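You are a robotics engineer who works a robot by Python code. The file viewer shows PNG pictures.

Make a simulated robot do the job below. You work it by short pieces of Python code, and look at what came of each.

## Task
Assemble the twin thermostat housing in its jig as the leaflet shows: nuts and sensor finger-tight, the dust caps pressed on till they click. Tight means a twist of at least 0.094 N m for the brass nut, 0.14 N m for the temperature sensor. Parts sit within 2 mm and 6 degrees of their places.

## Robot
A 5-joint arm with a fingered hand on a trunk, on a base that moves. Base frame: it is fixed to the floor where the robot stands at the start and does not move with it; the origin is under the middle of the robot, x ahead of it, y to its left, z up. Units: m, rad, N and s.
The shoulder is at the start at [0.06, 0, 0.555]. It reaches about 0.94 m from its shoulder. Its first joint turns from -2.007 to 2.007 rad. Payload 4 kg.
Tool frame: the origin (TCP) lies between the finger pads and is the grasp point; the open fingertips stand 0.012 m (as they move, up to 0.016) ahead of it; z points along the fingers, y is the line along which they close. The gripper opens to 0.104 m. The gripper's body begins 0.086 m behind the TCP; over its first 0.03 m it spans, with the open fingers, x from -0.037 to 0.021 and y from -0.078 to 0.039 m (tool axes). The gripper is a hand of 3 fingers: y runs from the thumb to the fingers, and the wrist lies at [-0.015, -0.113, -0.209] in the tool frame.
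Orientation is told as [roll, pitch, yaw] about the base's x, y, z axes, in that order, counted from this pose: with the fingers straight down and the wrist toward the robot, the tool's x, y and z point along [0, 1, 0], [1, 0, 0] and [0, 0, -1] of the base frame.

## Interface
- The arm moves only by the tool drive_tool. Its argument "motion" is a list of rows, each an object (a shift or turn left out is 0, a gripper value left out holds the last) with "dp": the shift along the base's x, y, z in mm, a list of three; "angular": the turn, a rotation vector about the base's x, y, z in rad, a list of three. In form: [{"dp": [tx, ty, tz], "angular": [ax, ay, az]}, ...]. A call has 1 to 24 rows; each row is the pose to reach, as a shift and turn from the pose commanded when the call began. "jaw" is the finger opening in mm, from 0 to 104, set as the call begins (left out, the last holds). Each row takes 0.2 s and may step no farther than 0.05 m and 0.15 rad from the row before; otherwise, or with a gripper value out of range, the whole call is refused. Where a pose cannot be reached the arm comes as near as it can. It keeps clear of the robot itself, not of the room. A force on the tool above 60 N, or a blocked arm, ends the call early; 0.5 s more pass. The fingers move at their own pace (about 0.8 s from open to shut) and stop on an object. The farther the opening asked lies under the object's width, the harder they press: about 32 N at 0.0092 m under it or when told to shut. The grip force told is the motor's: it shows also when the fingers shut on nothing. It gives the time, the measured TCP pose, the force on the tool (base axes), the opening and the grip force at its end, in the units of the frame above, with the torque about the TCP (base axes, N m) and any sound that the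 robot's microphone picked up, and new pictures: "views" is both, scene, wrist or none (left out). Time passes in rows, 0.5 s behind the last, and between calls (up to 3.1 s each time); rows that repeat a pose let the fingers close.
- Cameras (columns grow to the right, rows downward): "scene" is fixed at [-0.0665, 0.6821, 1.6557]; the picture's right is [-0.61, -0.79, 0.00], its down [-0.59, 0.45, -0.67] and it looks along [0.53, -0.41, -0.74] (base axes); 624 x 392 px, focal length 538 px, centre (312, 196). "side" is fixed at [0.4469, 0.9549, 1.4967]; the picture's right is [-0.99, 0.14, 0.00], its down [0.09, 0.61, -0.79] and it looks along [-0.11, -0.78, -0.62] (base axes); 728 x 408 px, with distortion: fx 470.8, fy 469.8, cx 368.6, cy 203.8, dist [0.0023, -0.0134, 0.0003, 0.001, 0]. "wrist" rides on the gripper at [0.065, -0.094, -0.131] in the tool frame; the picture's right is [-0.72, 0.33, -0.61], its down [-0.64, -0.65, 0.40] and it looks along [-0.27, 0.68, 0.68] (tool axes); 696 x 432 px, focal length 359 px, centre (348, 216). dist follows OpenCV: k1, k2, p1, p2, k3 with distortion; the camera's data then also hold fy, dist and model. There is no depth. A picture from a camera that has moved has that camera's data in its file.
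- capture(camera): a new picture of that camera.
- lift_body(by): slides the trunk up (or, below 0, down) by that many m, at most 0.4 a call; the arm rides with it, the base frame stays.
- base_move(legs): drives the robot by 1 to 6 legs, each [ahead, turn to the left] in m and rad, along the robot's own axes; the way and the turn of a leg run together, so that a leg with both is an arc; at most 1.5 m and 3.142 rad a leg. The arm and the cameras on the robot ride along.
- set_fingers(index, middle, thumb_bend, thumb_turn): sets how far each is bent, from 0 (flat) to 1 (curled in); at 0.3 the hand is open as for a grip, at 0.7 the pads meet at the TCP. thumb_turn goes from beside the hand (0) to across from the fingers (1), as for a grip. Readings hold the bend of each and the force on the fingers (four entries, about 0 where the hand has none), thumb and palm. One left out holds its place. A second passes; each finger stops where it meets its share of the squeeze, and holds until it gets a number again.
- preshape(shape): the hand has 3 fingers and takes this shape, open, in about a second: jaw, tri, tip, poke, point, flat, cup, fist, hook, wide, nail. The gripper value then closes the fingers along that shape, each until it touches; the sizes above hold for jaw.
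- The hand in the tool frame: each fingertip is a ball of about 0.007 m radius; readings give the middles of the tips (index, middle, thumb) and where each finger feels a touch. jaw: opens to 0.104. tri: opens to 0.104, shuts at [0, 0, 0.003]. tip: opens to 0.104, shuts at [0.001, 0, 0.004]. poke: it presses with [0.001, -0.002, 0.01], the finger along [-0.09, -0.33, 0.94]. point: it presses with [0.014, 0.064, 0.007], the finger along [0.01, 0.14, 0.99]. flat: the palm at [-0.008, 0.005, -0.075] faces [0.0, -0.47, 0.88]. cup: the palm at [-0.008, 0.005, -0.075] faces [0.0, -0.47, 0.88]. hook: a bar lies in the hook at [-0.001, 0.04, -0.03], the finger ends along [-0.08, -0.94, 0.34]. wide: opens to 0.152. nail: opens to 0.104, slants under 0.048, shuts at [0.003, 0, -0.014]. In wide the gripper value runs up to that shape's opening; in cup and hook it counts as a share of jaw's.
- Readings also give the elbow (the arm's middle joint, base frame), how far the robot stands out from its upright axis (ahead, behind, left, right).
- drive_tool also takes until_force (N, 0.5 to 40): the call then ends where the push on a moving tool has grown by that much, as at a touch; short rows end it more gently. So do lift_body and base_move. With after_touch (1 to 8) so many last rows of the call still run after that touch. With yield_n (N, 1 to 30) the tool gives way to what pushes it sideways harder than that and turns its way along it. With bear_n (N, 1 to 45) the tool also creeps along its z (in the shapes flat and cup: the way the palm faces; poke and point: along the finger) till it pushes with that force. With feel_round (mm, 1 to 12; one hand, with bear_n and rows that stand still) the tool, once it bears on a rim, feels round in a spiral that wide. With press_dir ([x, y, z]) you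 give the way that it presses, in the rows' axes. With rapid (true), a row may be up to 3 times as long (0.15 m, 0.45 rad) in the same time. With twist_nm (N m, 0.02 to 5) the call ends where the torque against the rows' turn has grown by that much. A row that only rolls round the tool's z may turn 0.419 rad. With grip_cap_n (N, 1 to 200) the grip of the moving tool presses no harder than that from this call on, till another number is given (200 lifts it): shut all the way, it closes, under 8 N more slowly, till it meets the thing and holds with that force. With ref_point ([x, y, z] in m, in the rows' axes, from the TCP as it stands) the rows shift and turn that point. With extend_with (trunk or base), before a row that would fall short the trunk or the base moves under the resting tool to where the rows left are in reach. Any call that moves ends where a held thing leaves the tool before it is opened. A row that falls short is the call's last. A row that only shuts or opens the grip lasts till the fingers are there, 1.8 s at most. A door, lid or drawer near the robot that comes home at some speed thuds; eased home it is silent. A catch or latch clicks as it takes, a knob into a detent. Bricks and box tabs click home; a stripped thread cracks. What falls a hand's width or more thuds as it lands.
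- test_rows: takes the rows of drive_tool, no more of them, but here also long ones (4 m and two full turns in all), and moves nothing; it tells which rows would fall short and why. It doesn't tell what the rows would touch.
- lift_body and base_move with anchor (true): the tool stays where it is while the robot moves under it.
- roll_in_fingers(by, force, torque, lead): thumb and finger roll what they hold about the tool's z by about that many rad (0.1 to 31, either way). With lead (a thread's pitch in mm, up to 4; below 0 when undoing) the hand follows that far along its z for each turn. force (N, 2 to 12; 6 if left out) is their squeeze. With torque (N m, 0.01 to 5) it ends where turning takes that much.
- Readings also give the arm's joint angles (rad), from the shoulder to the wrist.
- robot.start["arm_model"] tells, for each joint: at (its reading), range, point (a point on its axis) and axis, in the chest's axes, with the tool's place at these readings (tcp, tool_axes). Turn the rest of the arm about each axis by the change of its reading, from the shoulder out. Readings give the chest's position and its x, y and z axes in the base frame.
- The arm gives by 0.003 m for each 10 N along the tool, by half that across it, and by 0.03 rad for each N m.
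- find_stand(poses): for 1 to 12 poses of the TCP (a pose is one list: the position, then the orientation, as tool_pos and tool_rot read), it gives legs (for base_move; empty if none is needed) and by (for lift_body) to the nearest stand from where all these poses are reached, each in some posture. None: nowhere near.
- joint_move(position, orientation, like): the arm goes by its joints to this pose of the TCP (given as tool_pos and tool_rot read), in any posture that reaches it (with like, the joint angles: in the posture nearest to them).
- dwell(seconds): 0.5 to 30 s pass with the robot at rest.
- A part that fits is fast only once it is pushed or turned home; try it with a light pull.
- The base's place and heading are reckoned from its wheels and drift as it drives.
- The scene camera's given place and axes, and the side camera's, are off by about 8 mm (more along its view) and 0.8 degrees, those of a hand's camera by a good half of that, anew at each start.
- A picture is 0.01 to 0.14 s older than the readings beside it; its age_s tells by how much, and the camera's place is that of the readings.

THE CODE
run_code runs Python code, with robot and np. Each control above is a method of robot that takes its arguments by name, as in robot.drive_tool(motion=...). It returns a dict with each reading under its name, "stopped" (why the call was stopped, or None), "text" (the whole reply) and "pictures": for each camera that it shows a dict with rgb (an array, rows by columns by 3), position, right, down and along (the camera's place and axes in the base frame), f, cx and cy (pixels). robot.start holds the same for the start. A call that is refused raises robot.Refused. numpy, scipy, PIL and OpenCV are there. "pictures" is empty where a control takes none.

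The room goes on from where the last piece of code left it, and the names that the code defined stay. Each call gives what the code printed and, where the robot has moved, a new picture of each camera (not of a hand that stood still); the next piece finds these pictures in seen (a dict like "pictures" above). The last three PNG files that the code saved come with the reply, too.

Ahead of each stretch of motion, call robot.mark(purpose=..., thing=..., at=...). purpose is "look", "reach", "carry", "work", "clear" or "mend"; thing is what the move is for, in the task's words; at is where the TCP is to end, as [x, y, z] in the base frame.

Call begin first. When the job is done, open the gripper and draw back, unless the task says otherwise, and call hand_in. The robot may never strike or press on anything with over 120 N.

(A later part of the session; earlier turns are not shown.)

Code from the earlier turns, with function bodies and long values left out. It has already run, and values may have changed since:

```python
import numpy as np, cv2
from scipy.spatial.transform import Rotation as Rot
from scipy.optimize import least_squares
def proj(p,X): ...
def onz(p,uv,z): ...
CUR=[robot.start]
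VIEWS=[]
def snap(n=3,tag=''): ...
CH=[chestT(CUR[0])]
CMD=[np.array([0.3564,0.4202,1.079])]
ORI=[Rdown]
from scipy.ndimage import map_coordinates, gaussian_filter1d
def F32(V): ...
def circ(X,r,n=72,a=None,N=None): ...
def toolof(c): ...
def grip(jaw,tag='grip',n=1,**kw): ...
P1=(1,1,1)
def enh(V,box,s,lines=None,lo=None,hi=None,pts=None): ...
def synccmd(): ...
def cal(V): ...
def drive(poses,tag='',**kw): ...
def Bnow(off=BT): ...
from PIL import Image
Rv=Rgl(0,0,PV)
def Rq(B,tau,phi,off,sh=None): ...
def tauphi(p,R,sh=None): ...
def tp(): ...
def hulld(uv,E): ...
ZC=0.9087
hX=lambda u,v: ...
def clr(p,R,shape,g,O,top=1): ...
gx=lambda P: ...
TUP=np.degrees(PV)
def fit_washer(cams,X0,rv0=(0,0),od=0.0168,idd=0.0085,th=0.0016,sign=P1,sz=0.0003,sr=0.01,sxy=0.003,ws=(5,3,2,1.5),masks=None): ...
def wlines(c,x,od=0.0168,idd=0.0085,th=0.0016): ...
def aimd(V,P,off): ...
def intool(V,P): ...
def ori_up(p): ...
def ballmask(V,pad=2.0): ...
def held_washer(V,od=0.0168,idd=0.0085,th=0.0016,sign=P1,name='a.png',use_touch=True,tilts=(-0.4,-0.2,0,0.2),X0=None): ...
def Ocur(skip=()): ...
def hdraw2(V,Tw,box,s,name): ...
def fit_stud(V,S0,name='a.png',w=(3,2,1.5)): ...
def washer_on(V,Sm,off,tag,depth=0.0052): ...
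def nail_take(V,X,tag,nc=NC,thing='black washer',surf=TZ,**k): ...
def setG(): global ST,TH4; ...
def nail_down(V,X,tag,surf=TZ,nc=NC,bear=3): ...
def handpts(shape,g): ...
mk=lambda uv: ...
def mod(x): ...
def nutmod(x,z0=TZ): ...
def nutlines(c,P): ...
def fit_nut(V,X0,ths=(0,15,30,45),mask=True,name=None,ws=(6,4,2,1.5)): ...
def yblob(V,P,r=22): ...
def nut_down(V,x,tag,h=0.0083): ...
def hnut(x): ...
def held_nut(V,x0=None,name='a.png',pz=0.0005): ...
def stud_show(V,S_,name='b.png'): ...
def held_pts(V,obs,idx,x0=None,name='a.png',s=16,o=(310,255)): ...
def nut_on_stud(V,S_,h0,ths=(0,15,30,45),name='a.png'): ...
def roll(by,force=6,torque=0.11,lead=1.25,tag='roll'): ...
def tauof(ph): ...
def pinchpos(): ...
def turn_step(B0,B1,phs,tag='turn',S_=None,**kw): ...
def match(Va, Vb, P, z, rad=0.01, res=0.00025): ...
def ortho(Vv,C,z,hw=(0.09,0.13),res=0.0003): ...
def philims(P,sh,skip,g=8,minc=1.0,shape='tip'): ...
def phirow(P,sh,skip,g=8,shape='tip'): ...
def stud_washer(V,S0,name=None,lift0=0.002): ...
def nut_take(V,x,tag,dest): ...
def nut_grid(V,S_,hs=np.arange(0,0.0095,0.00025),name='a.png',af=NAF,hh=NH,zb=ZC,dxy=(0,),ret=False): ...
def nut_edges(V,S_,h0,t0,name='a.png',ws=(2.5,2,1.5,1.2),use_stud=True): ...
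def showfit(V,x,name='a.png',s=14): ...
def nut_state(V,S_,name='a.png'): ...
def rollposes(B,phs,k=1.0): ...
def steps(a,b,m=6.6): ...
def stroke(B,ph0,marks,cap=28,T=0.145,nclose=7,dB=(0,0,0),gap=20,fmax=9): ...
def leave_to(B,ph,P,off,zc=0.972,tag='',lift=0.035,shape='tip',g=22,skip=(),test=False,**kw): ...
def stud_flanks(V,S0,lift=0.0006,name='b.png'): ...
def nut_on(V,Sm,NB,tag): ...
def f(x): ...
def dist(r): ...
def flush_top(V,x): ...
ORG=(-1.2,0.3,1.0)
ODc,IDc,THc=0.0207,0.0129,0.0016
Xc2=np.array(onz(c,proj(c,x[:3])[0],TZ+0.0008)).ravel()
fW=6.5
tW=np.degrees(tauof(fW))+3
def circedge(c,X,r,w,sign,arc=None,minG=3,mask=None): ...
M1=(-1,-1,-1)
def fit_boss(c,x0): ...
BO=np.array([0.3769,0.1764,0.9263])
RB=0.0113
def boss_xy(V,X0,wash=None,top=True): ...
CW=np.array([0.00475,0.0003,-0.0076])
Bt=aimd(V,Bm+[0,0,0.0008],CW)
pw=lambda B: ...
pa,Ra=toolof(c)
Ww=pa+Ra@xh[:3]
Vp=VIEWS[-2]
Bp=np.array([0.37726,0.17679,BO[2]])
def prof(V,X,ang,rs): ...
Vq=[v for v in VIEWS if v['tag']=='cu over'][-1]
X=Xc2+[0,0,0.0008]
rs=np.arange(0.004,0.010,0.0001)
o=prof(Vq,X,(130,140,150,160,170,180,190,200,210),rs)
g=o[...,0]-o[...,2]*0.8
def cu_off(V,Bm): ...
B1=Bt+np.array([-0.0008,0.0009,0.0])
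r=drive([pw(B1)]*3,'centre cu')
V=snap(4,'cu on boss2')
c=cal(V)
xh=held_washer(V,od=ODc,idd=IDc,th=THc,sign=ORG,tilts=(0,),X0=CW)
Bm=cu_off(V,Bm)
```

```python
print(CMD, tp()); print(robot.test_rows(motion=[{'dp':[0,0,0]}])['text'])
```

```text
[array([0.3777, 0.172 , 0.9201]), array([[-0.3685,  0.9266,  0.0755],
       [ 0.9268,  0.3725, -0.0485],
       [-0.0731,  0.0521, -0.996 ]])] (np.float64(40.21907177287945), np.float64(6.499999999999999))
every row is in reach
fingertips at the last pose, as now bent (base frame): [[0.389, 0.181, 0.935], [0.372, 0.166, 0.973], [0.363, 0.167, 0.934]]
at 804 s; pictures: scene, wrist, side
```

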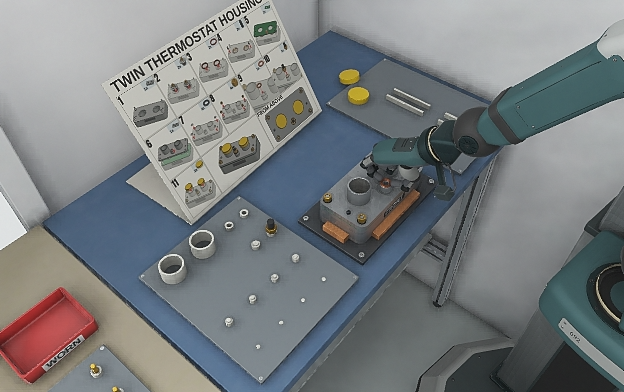

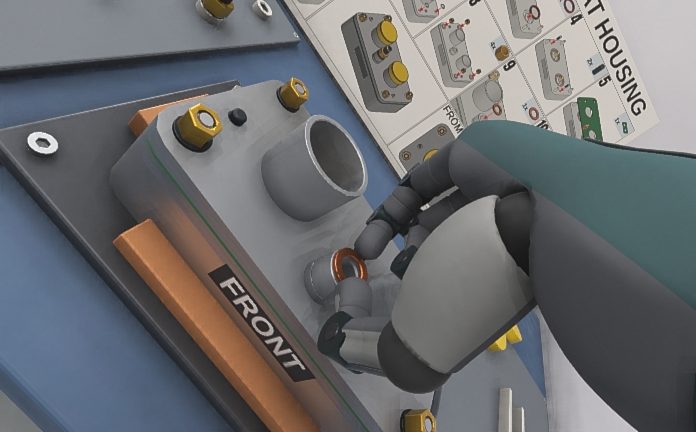

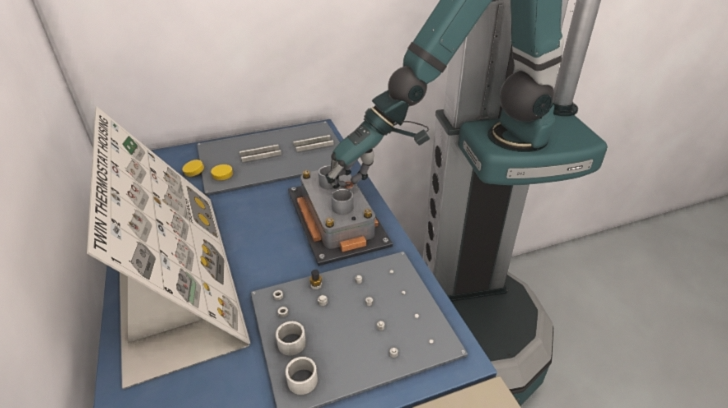

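```python
Rt=pw(B1)[1]; Ra_=ori_up(np.array([0.3787,0.1717,0.921])); Rnow=Rt@Ra_.T@pw(Bt)[1]
CMD[1]=Rnow; CMD[0]=synccmd(); print(CMD[0],tauphi(*CMD),tp()); print('measured',Rot.from_matrix(Rnow@Rv.T).as_euler('xyz').round(3),CUR[0]['tool_rot'])
print('cmd washer - Bt',((Bnow(CW)-Bt)*1e3).round(2))
def setori(t,f): ORI[0]=lambda p,t=np.radians(t),f=np.radians(f):Rq(p,t,f,np.zeros(3))[1]
# relative camera registration from housing features: left neck rim and boss foot
def neck_fit(V,X0,r=0.0217,ri=0.0188):
    c=cal(V); x=np.array(X0)
    for w in (4,2.5,1.5):
        Ei=circedge(c,x,ri,w,P1,arc=(0,180)); Eo=circedge(c,x,r,w,M1,arc=(0,180)); 
        f=lambda x:np.r_[hulld(proj(c,circ(x,ri)),Ei),hulld(proj(c,circ(x,r)),Eo)]
        so=least_squares(f,x,loss='soft_l1',f_scale=0.3,x_scale=1e-3); x=so.x
    return x,np.median(abs(so.fun)).round(2)
NL0=gx([*hX(0,45.8),0]); NL0[2]=0.9402
for Vi in VIEWS[-3:]: 
    x,m=neck_fit(Vi,NL0); print(Vi['tag'],(x*1e3).round(2),m,'tool',(toolof(cal(Vi))[0]*1e3).round(2),'tool-neck',((toolof(cal(Vi))[0]-x)*1e3).round(2))
```

```text
[0.3796 0.1707 0.9201] (np.float64(0.7564418002617984), np.float64(0.23311385948100863), np.float64(0.6674419205379594)) (np.float64(43.34092260227906), np.float64(13.356440294267525))
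measured [-0.204 -0.734  0.608] [-0.149, -0.109, 0.473]
cmd washer - Bt [ 0.04 -0.3   0.31]
cu over boss [391.39 228.24 941.37] 0.24 tool [379.54 172.87 929.3 ] tool-neck [-11.85 -55.37 -12.08]
cu on boss [391.62 228.33 940.55] 0.23 tool [378.64 171.73 921.06] tool-neck [-12.98 -56.61 -19.49]
cu on boss2 [391.41 228.17 940.72] 0.29 tool [379.46 172.75 921.75] tool-neck [-11.95 -55.42 -18.97]
at 804 s; pictures: scene, wrist, side
```

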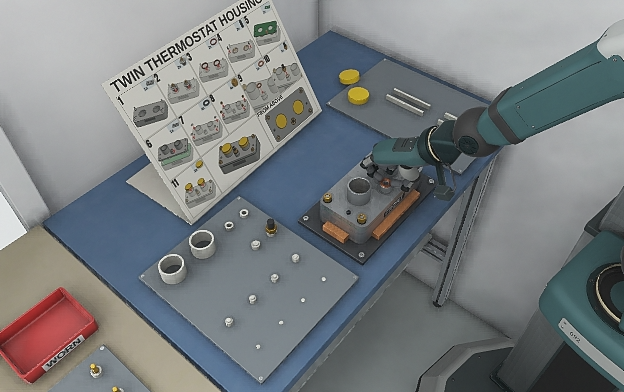

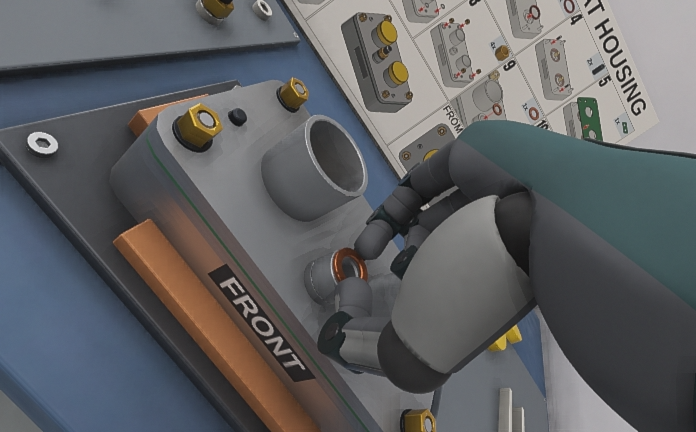

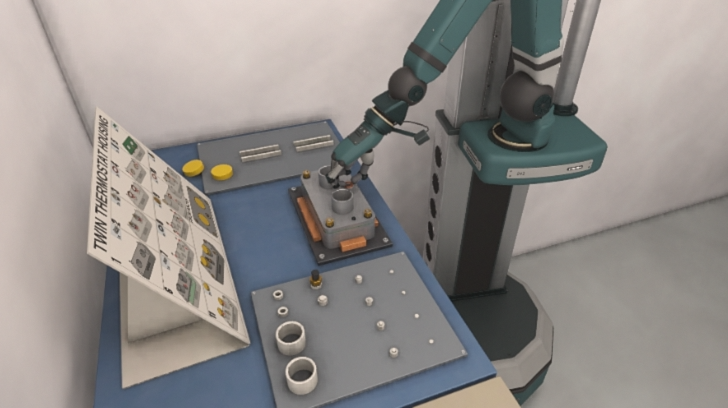

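```python
tW=TUP+0.7; fW=6.5; setori(tW,fW)
B0=Bnow(CW); t0,f0=tp(); B1=B0+np.array([0,-0.0002,0.0002])
poses=[Rq(B0+(B1-B0)*k+[0,0,dz],np.radians(t0+(tW-t0)*k),np.radians(f0+(fW-f0)*k),CW) for k,dz in ((0.4,0.0012),(0.8,0.0012),(1,0.0004),(1,0),(1,0))]
r=drive(poses,'level cu'); print(r['fingertips'],r['finger forces'])
V=snap(4,'cu on boss3'); V['ch']=CH[0]; c=cal(V)
xh=held_washer(V,od=ODc,idd=IDc,th=THc,sign=ORG,tilts=(0,),X0=CW); Bm=cu_off(V,Bm)
x,m=neck_fit(V,NL0); print((x*1e3).round(2),'tool-neck',((toolof(c)[0]-x)*1e3).round(2)); print(np.degrees(Rot.from_matrix(toolof(c)[1]@CMD[1].T).as_rotvec()).round(2))
```

```text
level cu | clock=805.8 pos=[0.3787, 0.17, 0.9214] rot=[-0.063, -0.019, 0.372] force=[0.5, 0.4, 2.6] torque=[0.01, 0.0, -0.02] gap=0.0117 grip=2.7  
    touch: [[0.0044, 0.0077, -0.0063], -, -]
    joints allow a turn about the tool's z of: [0.0, 0.0]
[[0.0027, 0.0119, -0.0141], [-0.0092, -0.0035, -0.0529], [0.0026, -0.0133, -0.0155]] [1.5, 0.0, 0.1, 0.1, 0.1, 0.0]
   [ 6.01 -2.46 -7.59] [1.1 4. ] 0.12
boss [376.61 176.41] 0.12 29 0
offset if flat [-2.08 -0.7 ] height by grip 0.9
washer outer highlight r (10.2) [10.4 11.  11.6 12.4]
washer inner highlight r (6.5) [4.2 4.8 5.  5.  4.8 4.6 4.5 4.4 4.4]
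[391.27 227.81 940.84] tool-neck [-12.89 -56.99 -19.99]
[ 0.55 -0.4  -0.43]
at 806 s; pictures: scene, wrist, side, a.png, b.png
```

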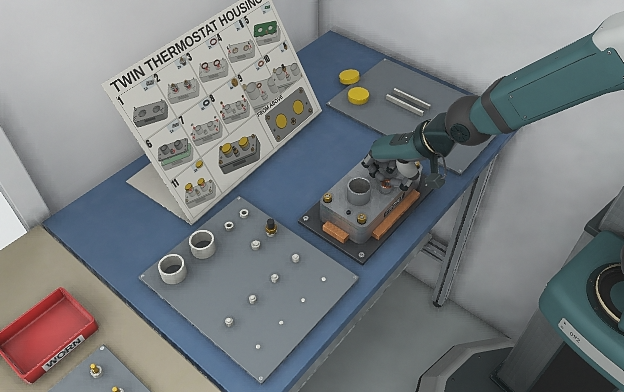

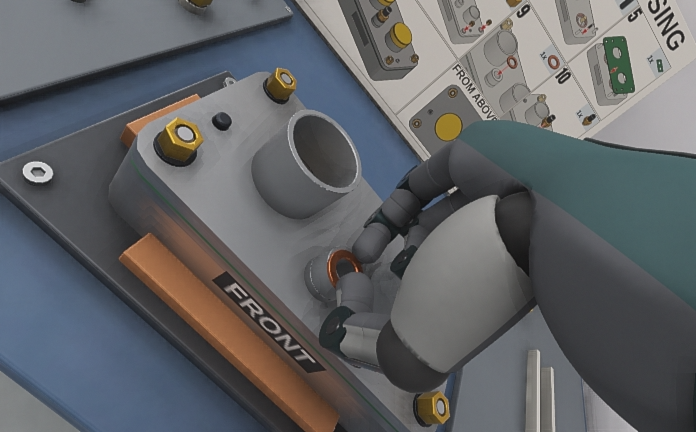

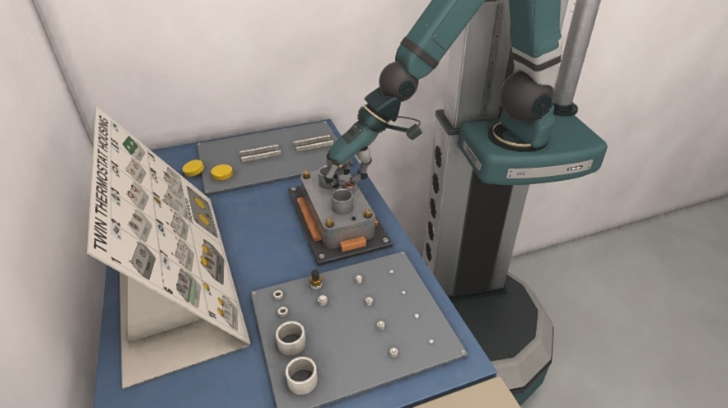

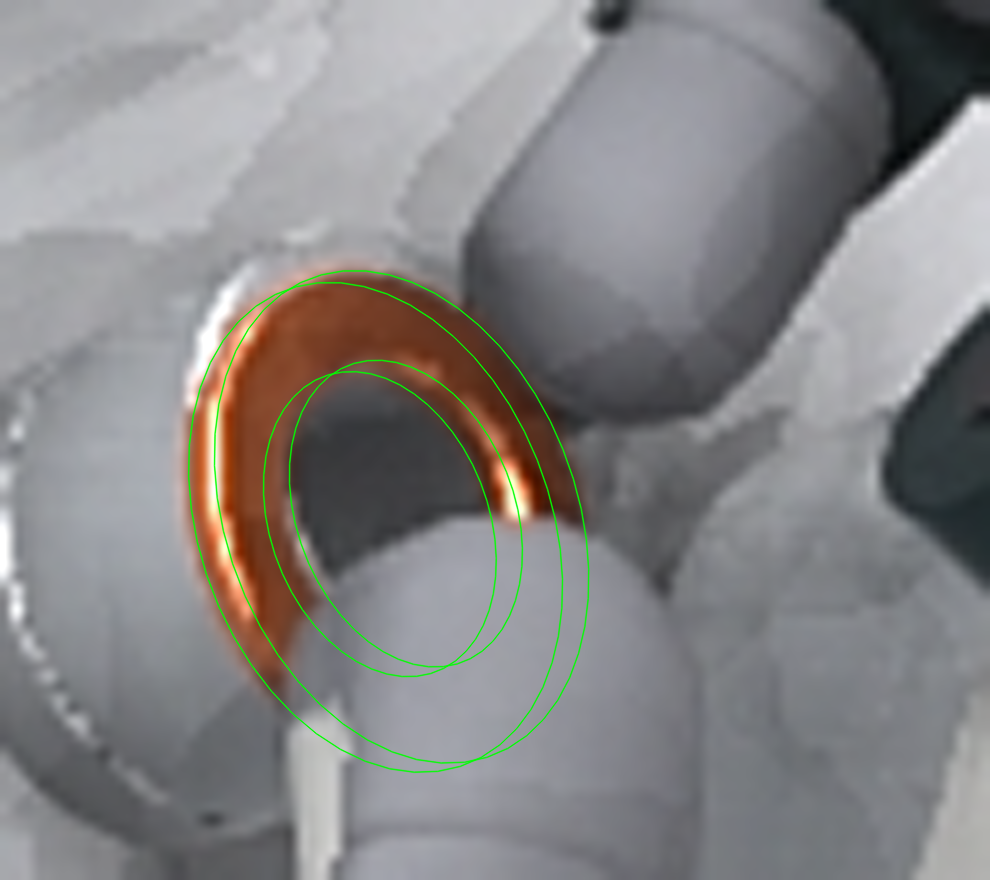

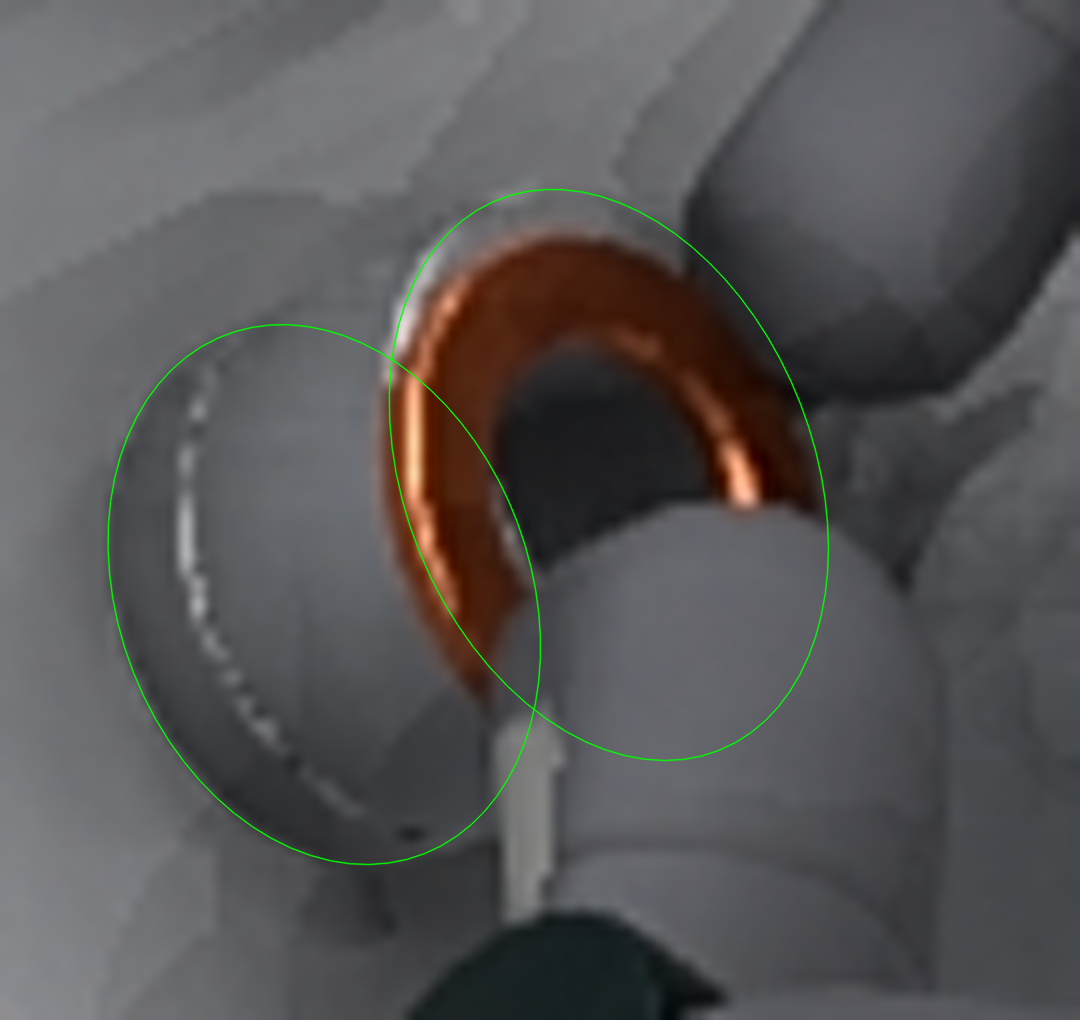

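```python
V2=snap(4,'cu on boss4'); V2['ch']=CH[0]
Image.fromarray(np.hstack([enh(V,(295,230,395,315),8,lo=20,hi=200),enh(V2,(295,230,395,315),8,lo=20,hi=200)])).save('a.png')
```

```text
at 806 s; pictures: a.png
```

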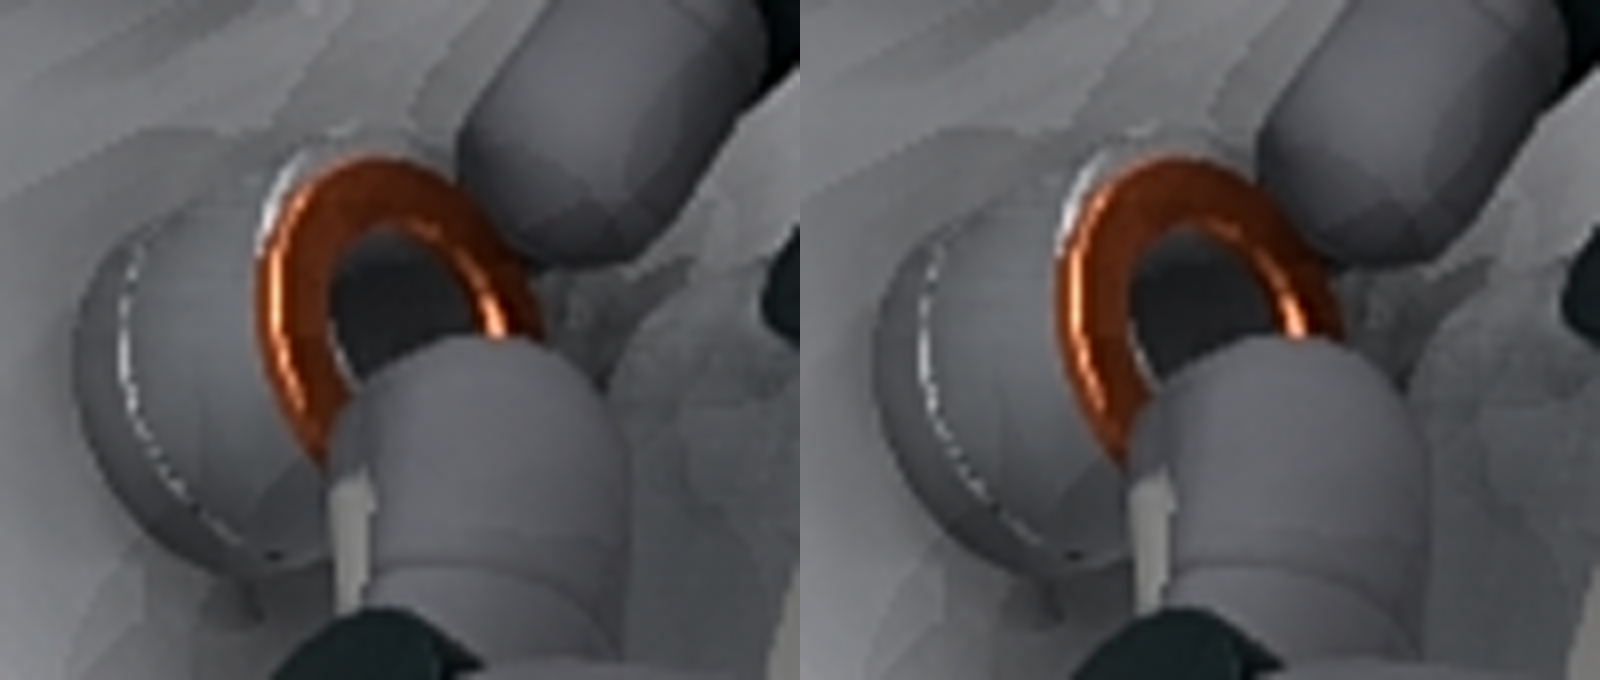

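```python
robot.mark(purpose='mend',thing='copper washer (centre it on the boss)',at=[float(v) for v in CMD[0]+[0,0,0.001]])
B0=Bnow(CW)
r=drive([Rq(B0+[0,0,z],np.radians(tW),np.radians(fW),CW) for z in (0.005,0.006)],'off cu'); print(r['fingertips'],r['finger forces'])
if r['finger_gap']>0.002: r=grip(0,'shut',grip_cap_n=12)
V=snap(4,'cu free'); V['ch']=CH[0]; c=cal(V)
Bm=boss_xy(V,Bm,None,top=False)
x,mad=fit_washer([c],Bm+[-0.002,-0.0007,0.0008],od=ODc,idd=IDc,th=THc,sign=ORG,masks=[ballmask(V)]); Xw=np.array(onz(c,proj(c,x[:3])[0],BO[2]+0.0008)).ravel(); print('offset',((Xw-Bm)*1e3).round(2),mad,'in tool',intool(V,Xw))
Image.fromarray(enh(V,(295,230,385,315),12,lo=20,hi=200,lines=[proj(c,circ(Bm,RB)),proj(c,circ(np.r_[Bm[:2],ZC],RB))]+wlines(c,np.r_[Xw,0,0],ODc,IDc,THc))).save('b.png')
```

```text
off cu | clock=806.9 pos=[0.3788, 0.1696, 0.9253] rot=[-0.063, -0.015, 0.372] force=[-0.7, 0.9, 0.4] torque=[0.0, 0.02, 0.0] gap=0.0003 grip=0.1 STOP: stopped in row 2: the held thing left the tool; the commanded pose is now the measured one
    joints allow a turn about the tool's z of: [0.0, 0.0]
    stopped in row 2: the held thing left the tool; the commanded pose is now the measured one
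[[0.0049, 0.0041, -0.0135], [-0.0087, -0.0041, -0.0479], [0.0016, -0.0091, -0.015]] [0.0, 0.0, 0.0, 0.0, 0.1, 0.0]
boss [376.65 176.37] 0.08 30 0
offset [-2.89 -1.3   0.8 ] 0.12078991557785912 in tool [ 5.66 -2.33 -2.3 ]
at 807 s; pictures: scene, wrist, side, b.png
```

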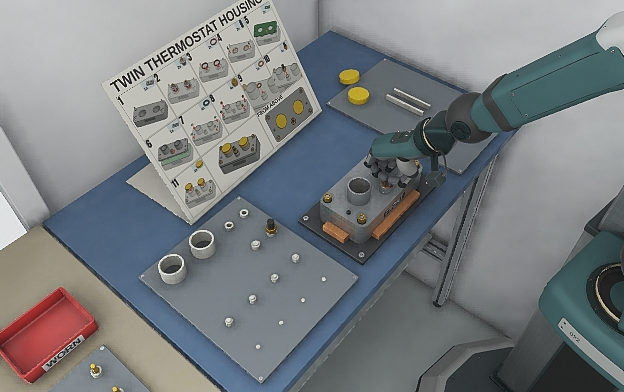

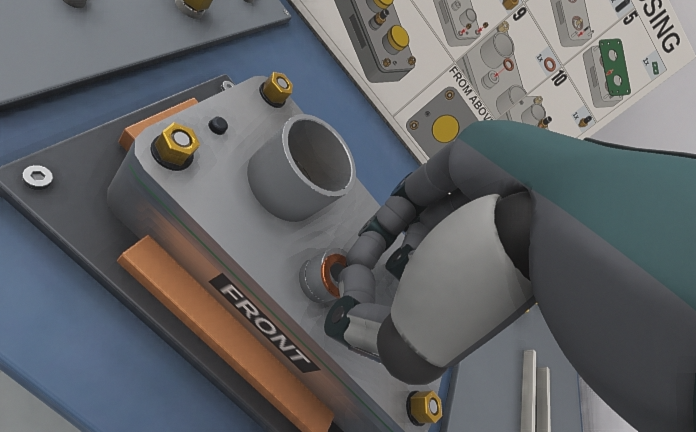

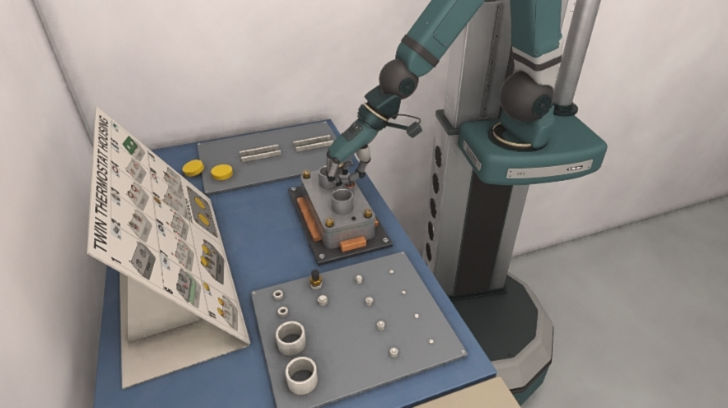

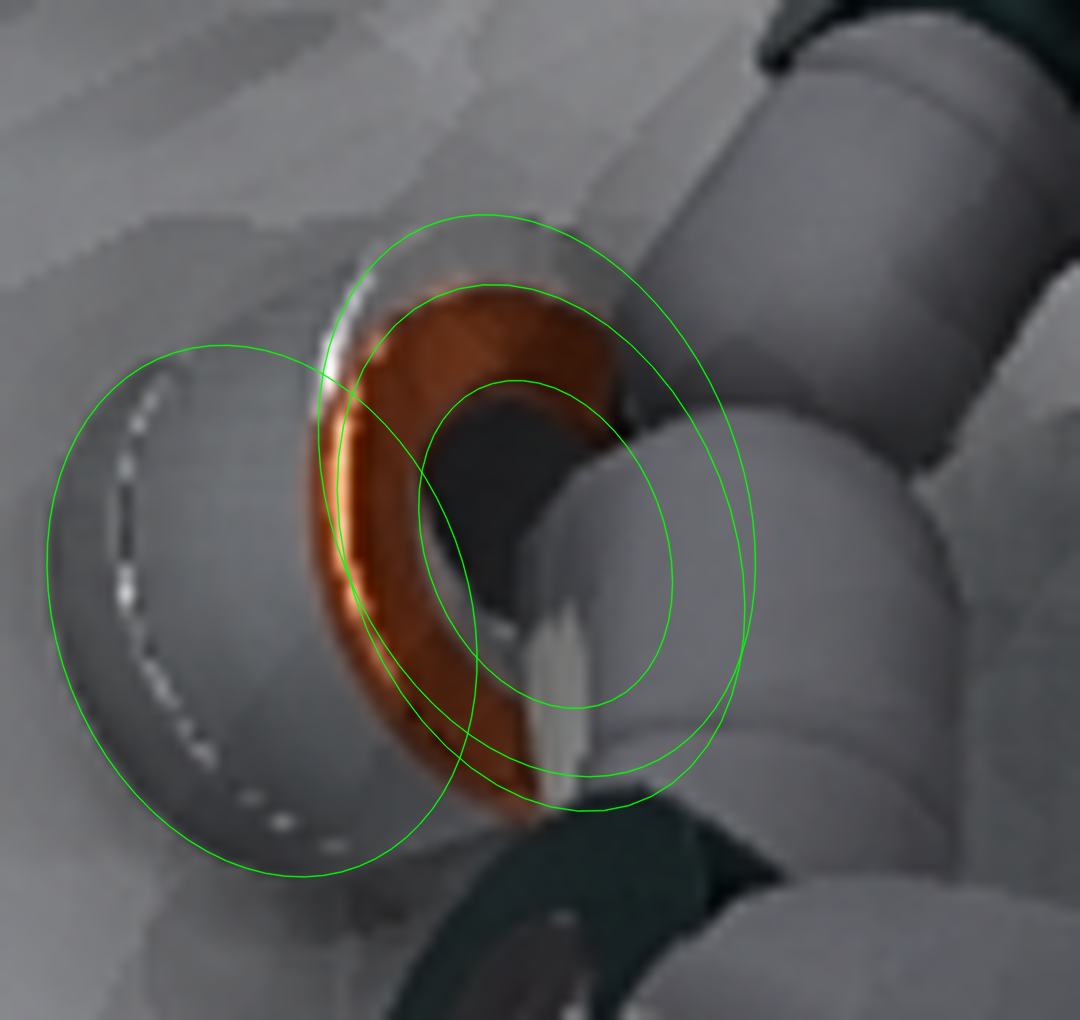

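```python
NS2=np.array([0.0036,-0.0021,-0.0070]); pw2=lambda B:Rq(B,np.radians(tW),np.radians(fW),NS2)
Bt=aimd(V,Xw,NS2); print(((Bt-Bnow(NS2))*1e3).round(2),clr(*pw2(Bt),'nail',2,Ocur(('boss',)),2))
r=drive([pw2(Bt+[0,0,z]) for z in (0.003,0.0012)],'over cu',grip_cap_n=12); print(r['fingertips'],r['finger forces'])
d=np.r_[(Bm-Xw)[:2],0]; B1=Bt+[0,0,0.0012]
r=drive([pw2(B1+d*s) for s in (0,0,0,0.35,0.7,1.05,1.05)],'centre cu',bear_n=2.0); print(r['fingertips'],r['finger forces'])
def cu_meas(tag,X0):
    V=snap(4,tag); V['ch']=CH[0]; c=cal(V); Bm=boss_xy(V,BO,None,top=False)
    x,mad=fit_washer([c],Bm+np.r_[X0[:2],0.0008],od=ODc,idd=IDc,th=THc,sign=ORG,masks=[ballmask(V)]); Xw=np.array(onz(c,proj(c,x[:3])[0],BO[2]+0.0008)).ravel(); print('offset',((Xw-Bm)*1e3).round(2),mad,'in tool',intool(V,Xw))
    u,v=proj(c,Bm)[0].astype(int)
    Image.fromarray(enh(V,(u-45,v-38,u+45,v+47),12,lo=20,hi=200,lines=[proj(c,circ(Bm,RB)),proj(c,circ(np.r_[Bm[:2],ZC],RB))]+wlines(c,np.r_[Xw,0,0],ODc,IDc,THc))).save('b.png'); return V,Bm,Xw
V,Bm,Xw=cu_meas('cu centred',np.zeros(3))
```

```text
[-0.78  1.58 -4.82] [(1.9, 'mPIP', 'neckR'), (6.0, 'mprox', 'neckR')]
over cu | clock=807.8 pos=[0.3782, 0.1728, 0.9231] rot=[-0.061, -0.021, 0.371] force=[-0.4, -0.9, 3.0] torque=[0.01, 0.02, 0.0] gap=0.0003 grip=12.5  
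    joints allow a turn about the tool's z of: [0.0, 0.0]
[[0.0037, 0.0033, -0.0143], [-0.0081, -0.0028, -0.0522], [0.0019, -0.0065, -0.0154]] [0.1, 0.1, 0.1, 0.0, 0.0, 0.1]
centre cu | clock=809.4 pos=[0.38, 0.1723, 0.9212] rot=[-0.061, -0.021, 0.371] force=[0.0, 0.0, 2.2] torque=[0.0, -0.01, 0.01] gap=0.0003 grip=11.7  
    joints allow a turn about the tool's z of: [0.0, 0.0]
[[0.0037, 0.0033, -0.0143], [-0.0079, -0.0021, -0.0579], [0.0019, -0.0065, -0.0154]] [0.0, 0.0, 0.1, 0.1, 0.0, 0.0]
boss [376.54 176.35] 0.1 30 0
offset [-2.76 -1.08  0.8 ] 0.12984260626780042 in tool [ 4.06 -5.02 -5.23]
at 809 s; pictures: scene, wrist, side, b.png
```

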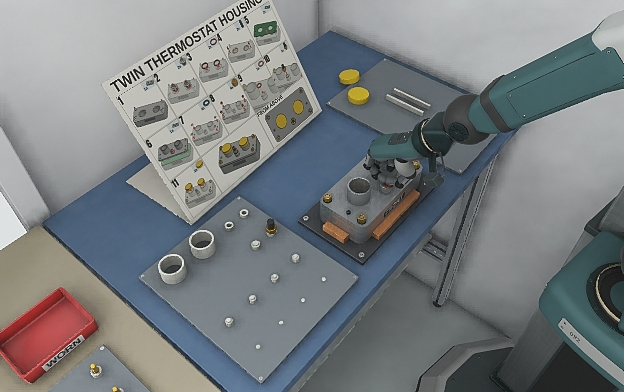

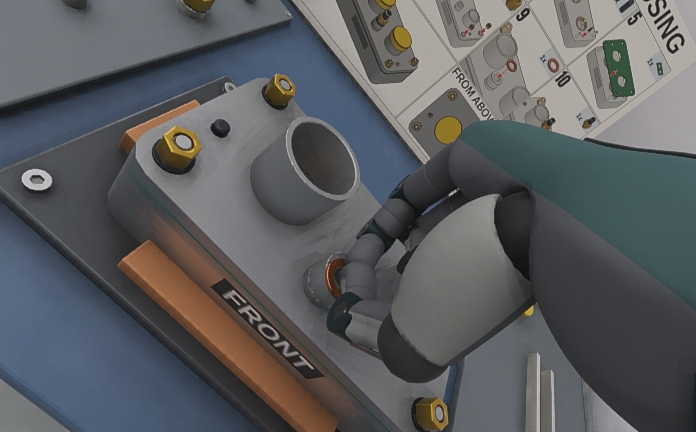

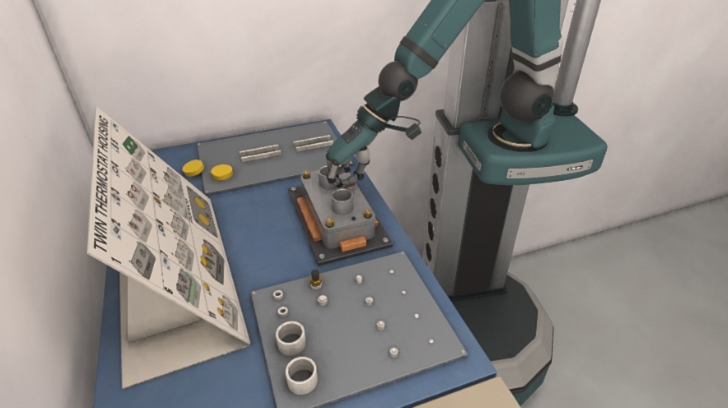

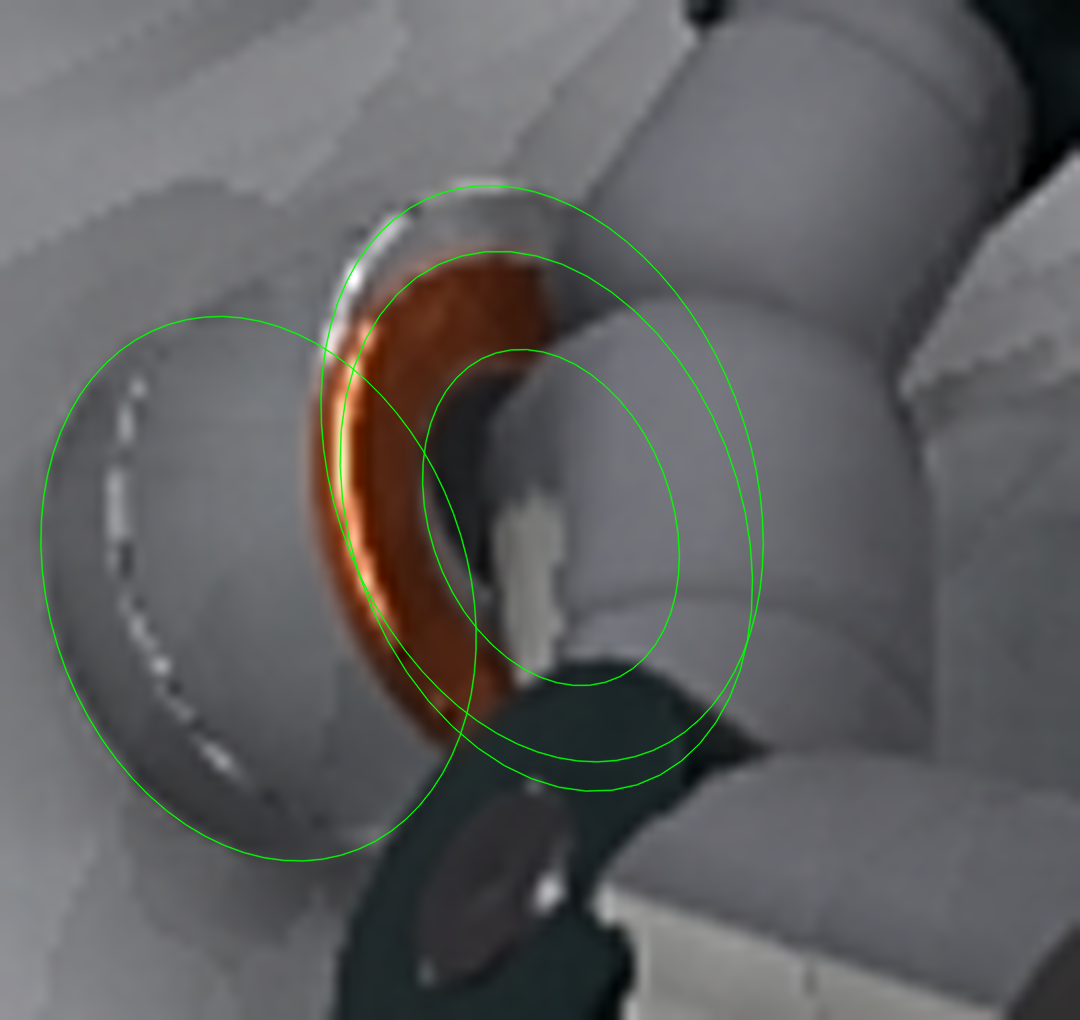

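```python
d=np.r_[(Bm-Xw)[:2],0]; e=d/np.linalg.norm(d); B1=Bnow(NS2)
r=drive([pw2(B1+e*s) for s in (0.0012,0.0025,0.0025)],'centre cu',bear_n=1.5); print(r['fingertips'],r['finger forces'])
V,Bm,Xw=cu_meas('cu centred',Xw-Bm+e*0.001); print('boss in tool',intool(V,Bm))
```

```text
centre cu | clock=810.1 pos=[0.3813, 0.1736, 0.9227] rot=[-0.058, -0.017, 0.373] force=[-0.8, -0.1, 1.1] torque=[0.02, -0.04, -0.02] gap=0.0003 grip=11.6  
    joints allow a turn about the tool's z of: [0.0, 0.0]
[[0.0037, 0.0033, -0.0143], [-0.0079, -0.0021, -0.0579], [0.0019, -0.0065, -0.0154]] [0.0, 0.0, 0.0, 0.1, 0.0, 0.0]
boss [376.15 176.38] 0.16 30 0
offset [-2.94 -1.03  0.8 ] 0.18749579744317657 in tool [ 3.63 -7.42 -5.02]
boss in tool [ 3.57 -4.32 -4.16]
at 810 s; pictures: scene, wrist, side, b.png
```

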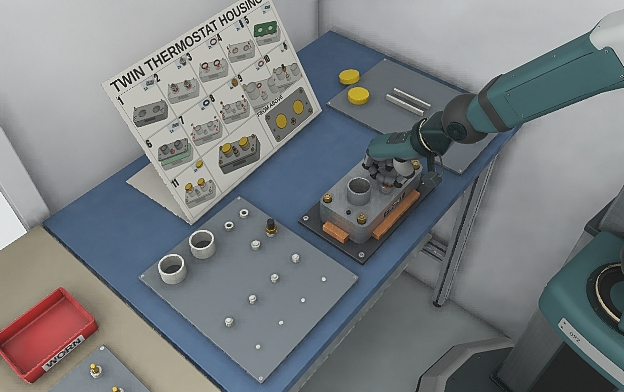

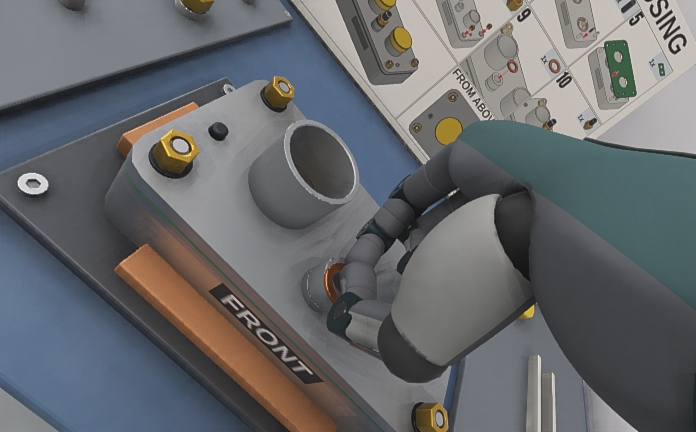

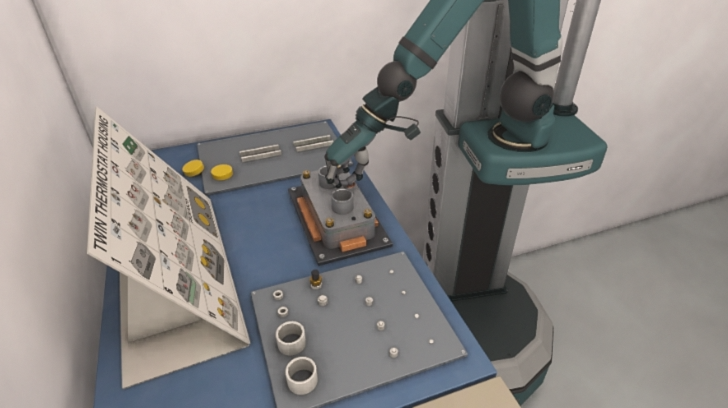

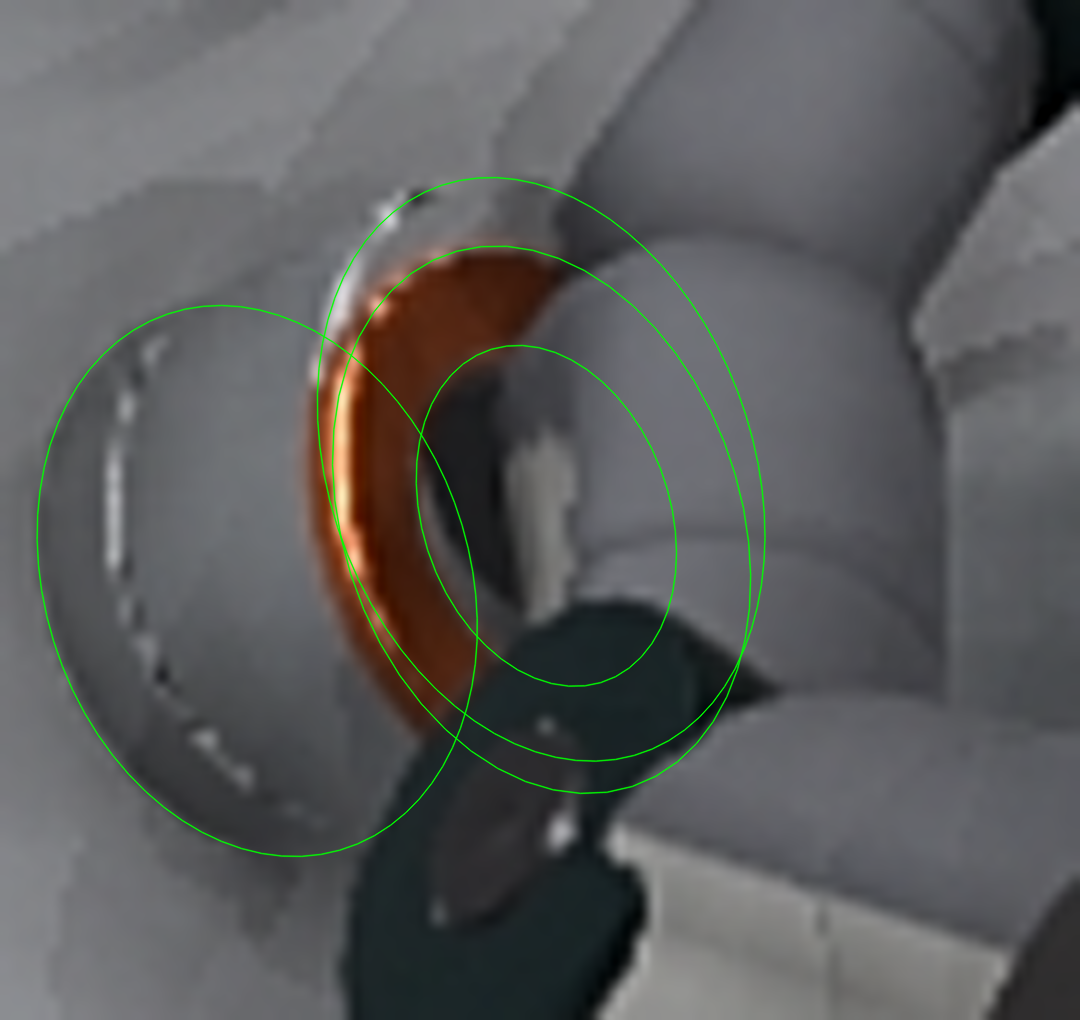

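```python
NE=np.array([0.0033,-0.0003,-0.0058]); pw3=lambda B:Rq(B,np.radians(tW),np.radians(fW),NE)
Bt=aimd(V,np.r_[Xw[:2],BO[2]],NE); B0=Bnow(NE); print(((Bt-B0)*1e3).round(2),clr(*pw3(Bt),'nail',17,Ocur(('boss',)),2),clr(*pw3(Bt+e*0.0045),'nail',17,Ocur(('boss',)),2))
r=drive([pw3(B0+[0,0,0.003]),pw3(np.r_[Bt[:2],B0[2]+0.0042])],'off cu')
r=grip(17,'open',grip_cap_n=20)
V,Bm,Xw=cu_meas('cu between',Xw-Bm); print('boss in tool',intool(V,Bm))
```

```text
[-6.72 -2.33 -1.72] [(2.5, 'mPIP', 'neckR'), (6.3, 'mprox', 'neckR')] [(3.0, 'mPIP', 'neckR'), (7.1, 'mprox', 'neckR')]
off cu | clock=811.0 pos=[0.3746, 0.1713, 0.9254] rot=[-0.06, -0.02, 0.374] force=[0.6, 0.1, -0.3] torque=[0.01, 0.0, 0.0] gap=0.0003 grip=12.1  
    joints allow a turn about the tool's z of: [0.0, 0.0]
open | clock=812.0 pos=[0.3745, 0.1712, 0.9253] rot=[-0.06, -0.02, 0.372] force=[0.1, 0.0, -0.7] torque=[-0.01, 0.01, 0.0] gap=0.0173 grip=0.0  
    mean force: [0.04, -0.19, -0.04]
    joints allow a turn about the tool's z of: [0.0, 0.0]
   tips [[0.0028, 0.0154, -0.0142], [-0.0089, -0.0042, -0.0481], [0.0027, -0.0168, -0.0156]] ff [0.1, 0.1, 0.0, 0.1, 0.0, 0.1]
boss [377.01 176.63] 0.15 30 0
offset [-3.06 -1.09  0.8 ] 0.10182248941694638 in tool [ 3.66  0.55 -1.51]
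boss in tool [ 3.62  3.78 -0.65]
at 812 s; pictures: scene, wrist, side, b.png
```

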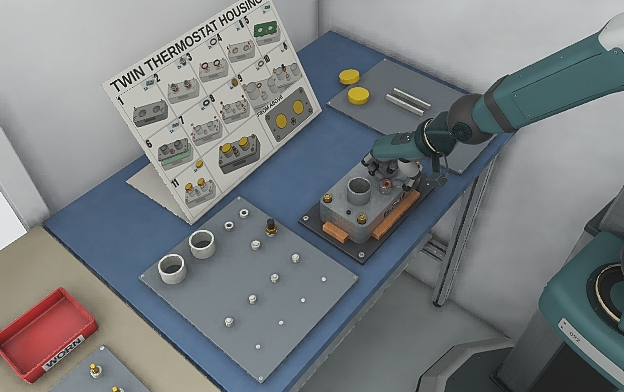

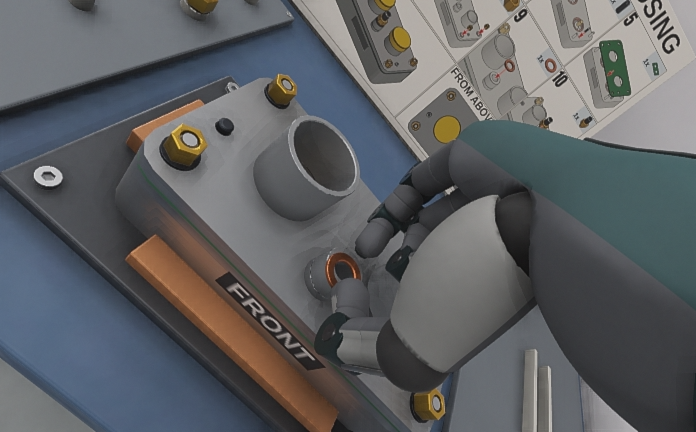

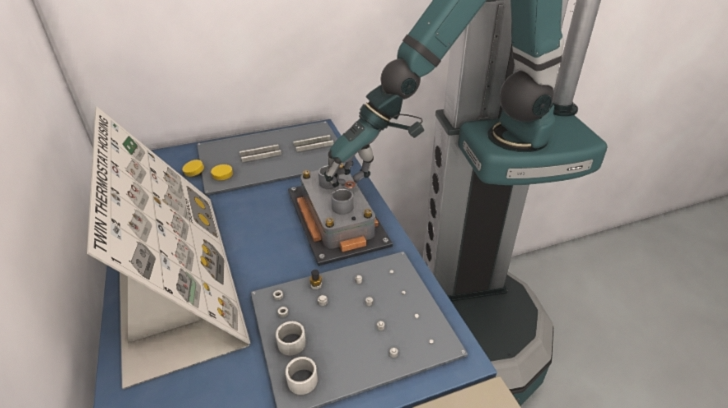

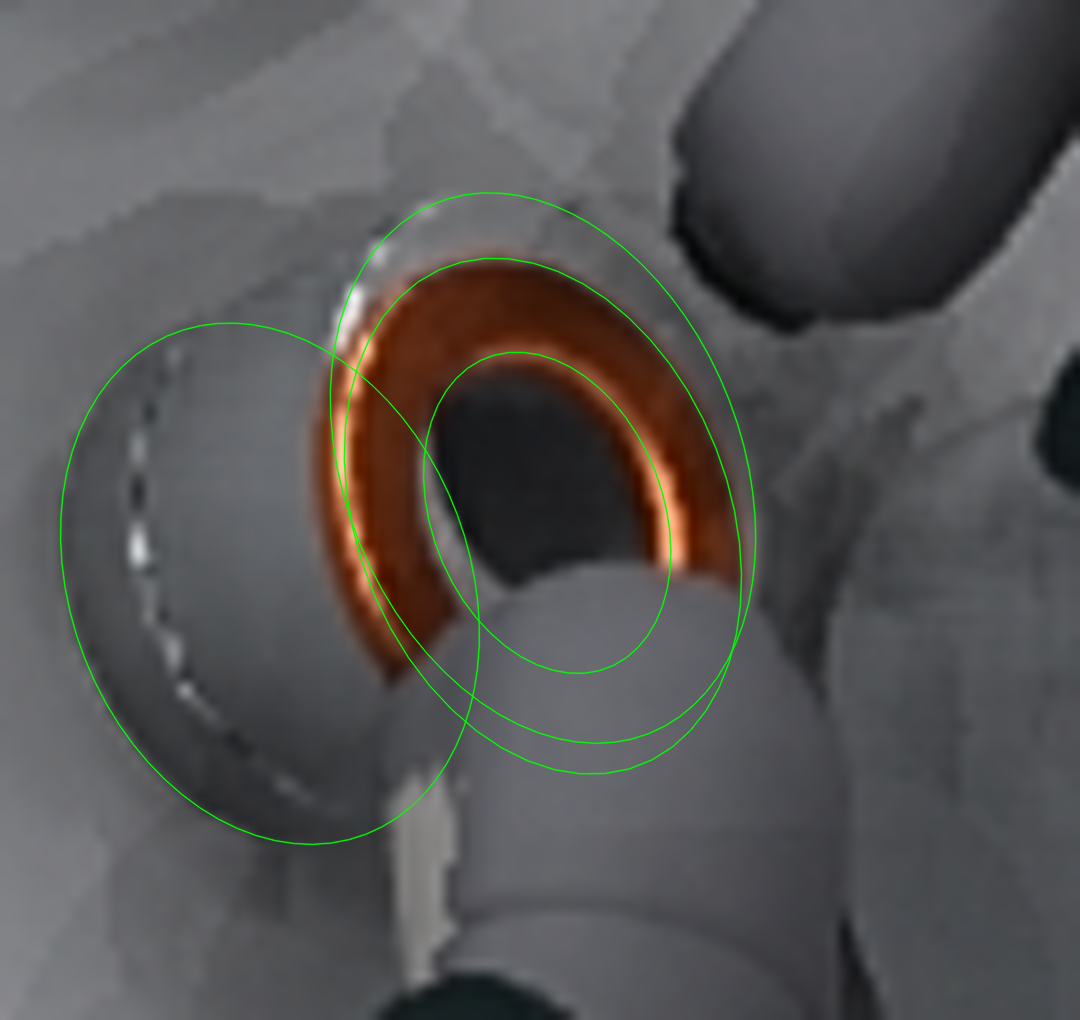

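```python
Bt=aimd(V,np.r_[Xw[:2],BO[2]],NE); print(((Bt-Bnow(NE))*1e3).round(2))
r=drive([pw3(Bt+[0,0,z]) for z in (0.003,0.0015,0.0008,0.0008,0.0008)],'stand on boss',bear_n=1.5); print(r['fingertips'],r['finger forces'])
V,Bm,Xw=cu_meas('cu stand',Xw-Bm); print('boss in tool',intool(V,Bm),((Bnow(NE)-Bt)*1e3).round(2))
```

```text
[ 0.83  0.43 -5.08]
stand on boss | clock=813.2 pos=[0.376, 0.1721, 0.9215] rot=[-0.06, -0.021, 0.372] force=[-0.1, -0.8, 2.5] torque=[-0.01, 0.01, 0.01] gap=0.018 grip=0.0  
    mean force: [0.05, -0.35, 2.41]
    touch: [[0.0059, 0.012, -0.0069], -, [0.0053, -0.0112, -0.007]]
    joints allow a turn about the tool's z of: [0.0, 0.0]
[[0.0028, 0.0154, -0.0142], [-0.0089, -0.0042, -0.0481], [0.0027, -0.0168, -0.0156]] [2.5, 0.1, 0.0, 0.1, 0.6, 0.0]
boss [377.11 176.58] 0.1 30 0
offset [-5.39 -6.93  0.8 ] 0.6392787911180022 in tool [-1.07 -5.   -5.9 ]
boss in tool [ 3.47  2.52 -5.22] [-0.17 -0.77 -0.75]
at 814 s; pictures: scene, wrist, side, b.png
```

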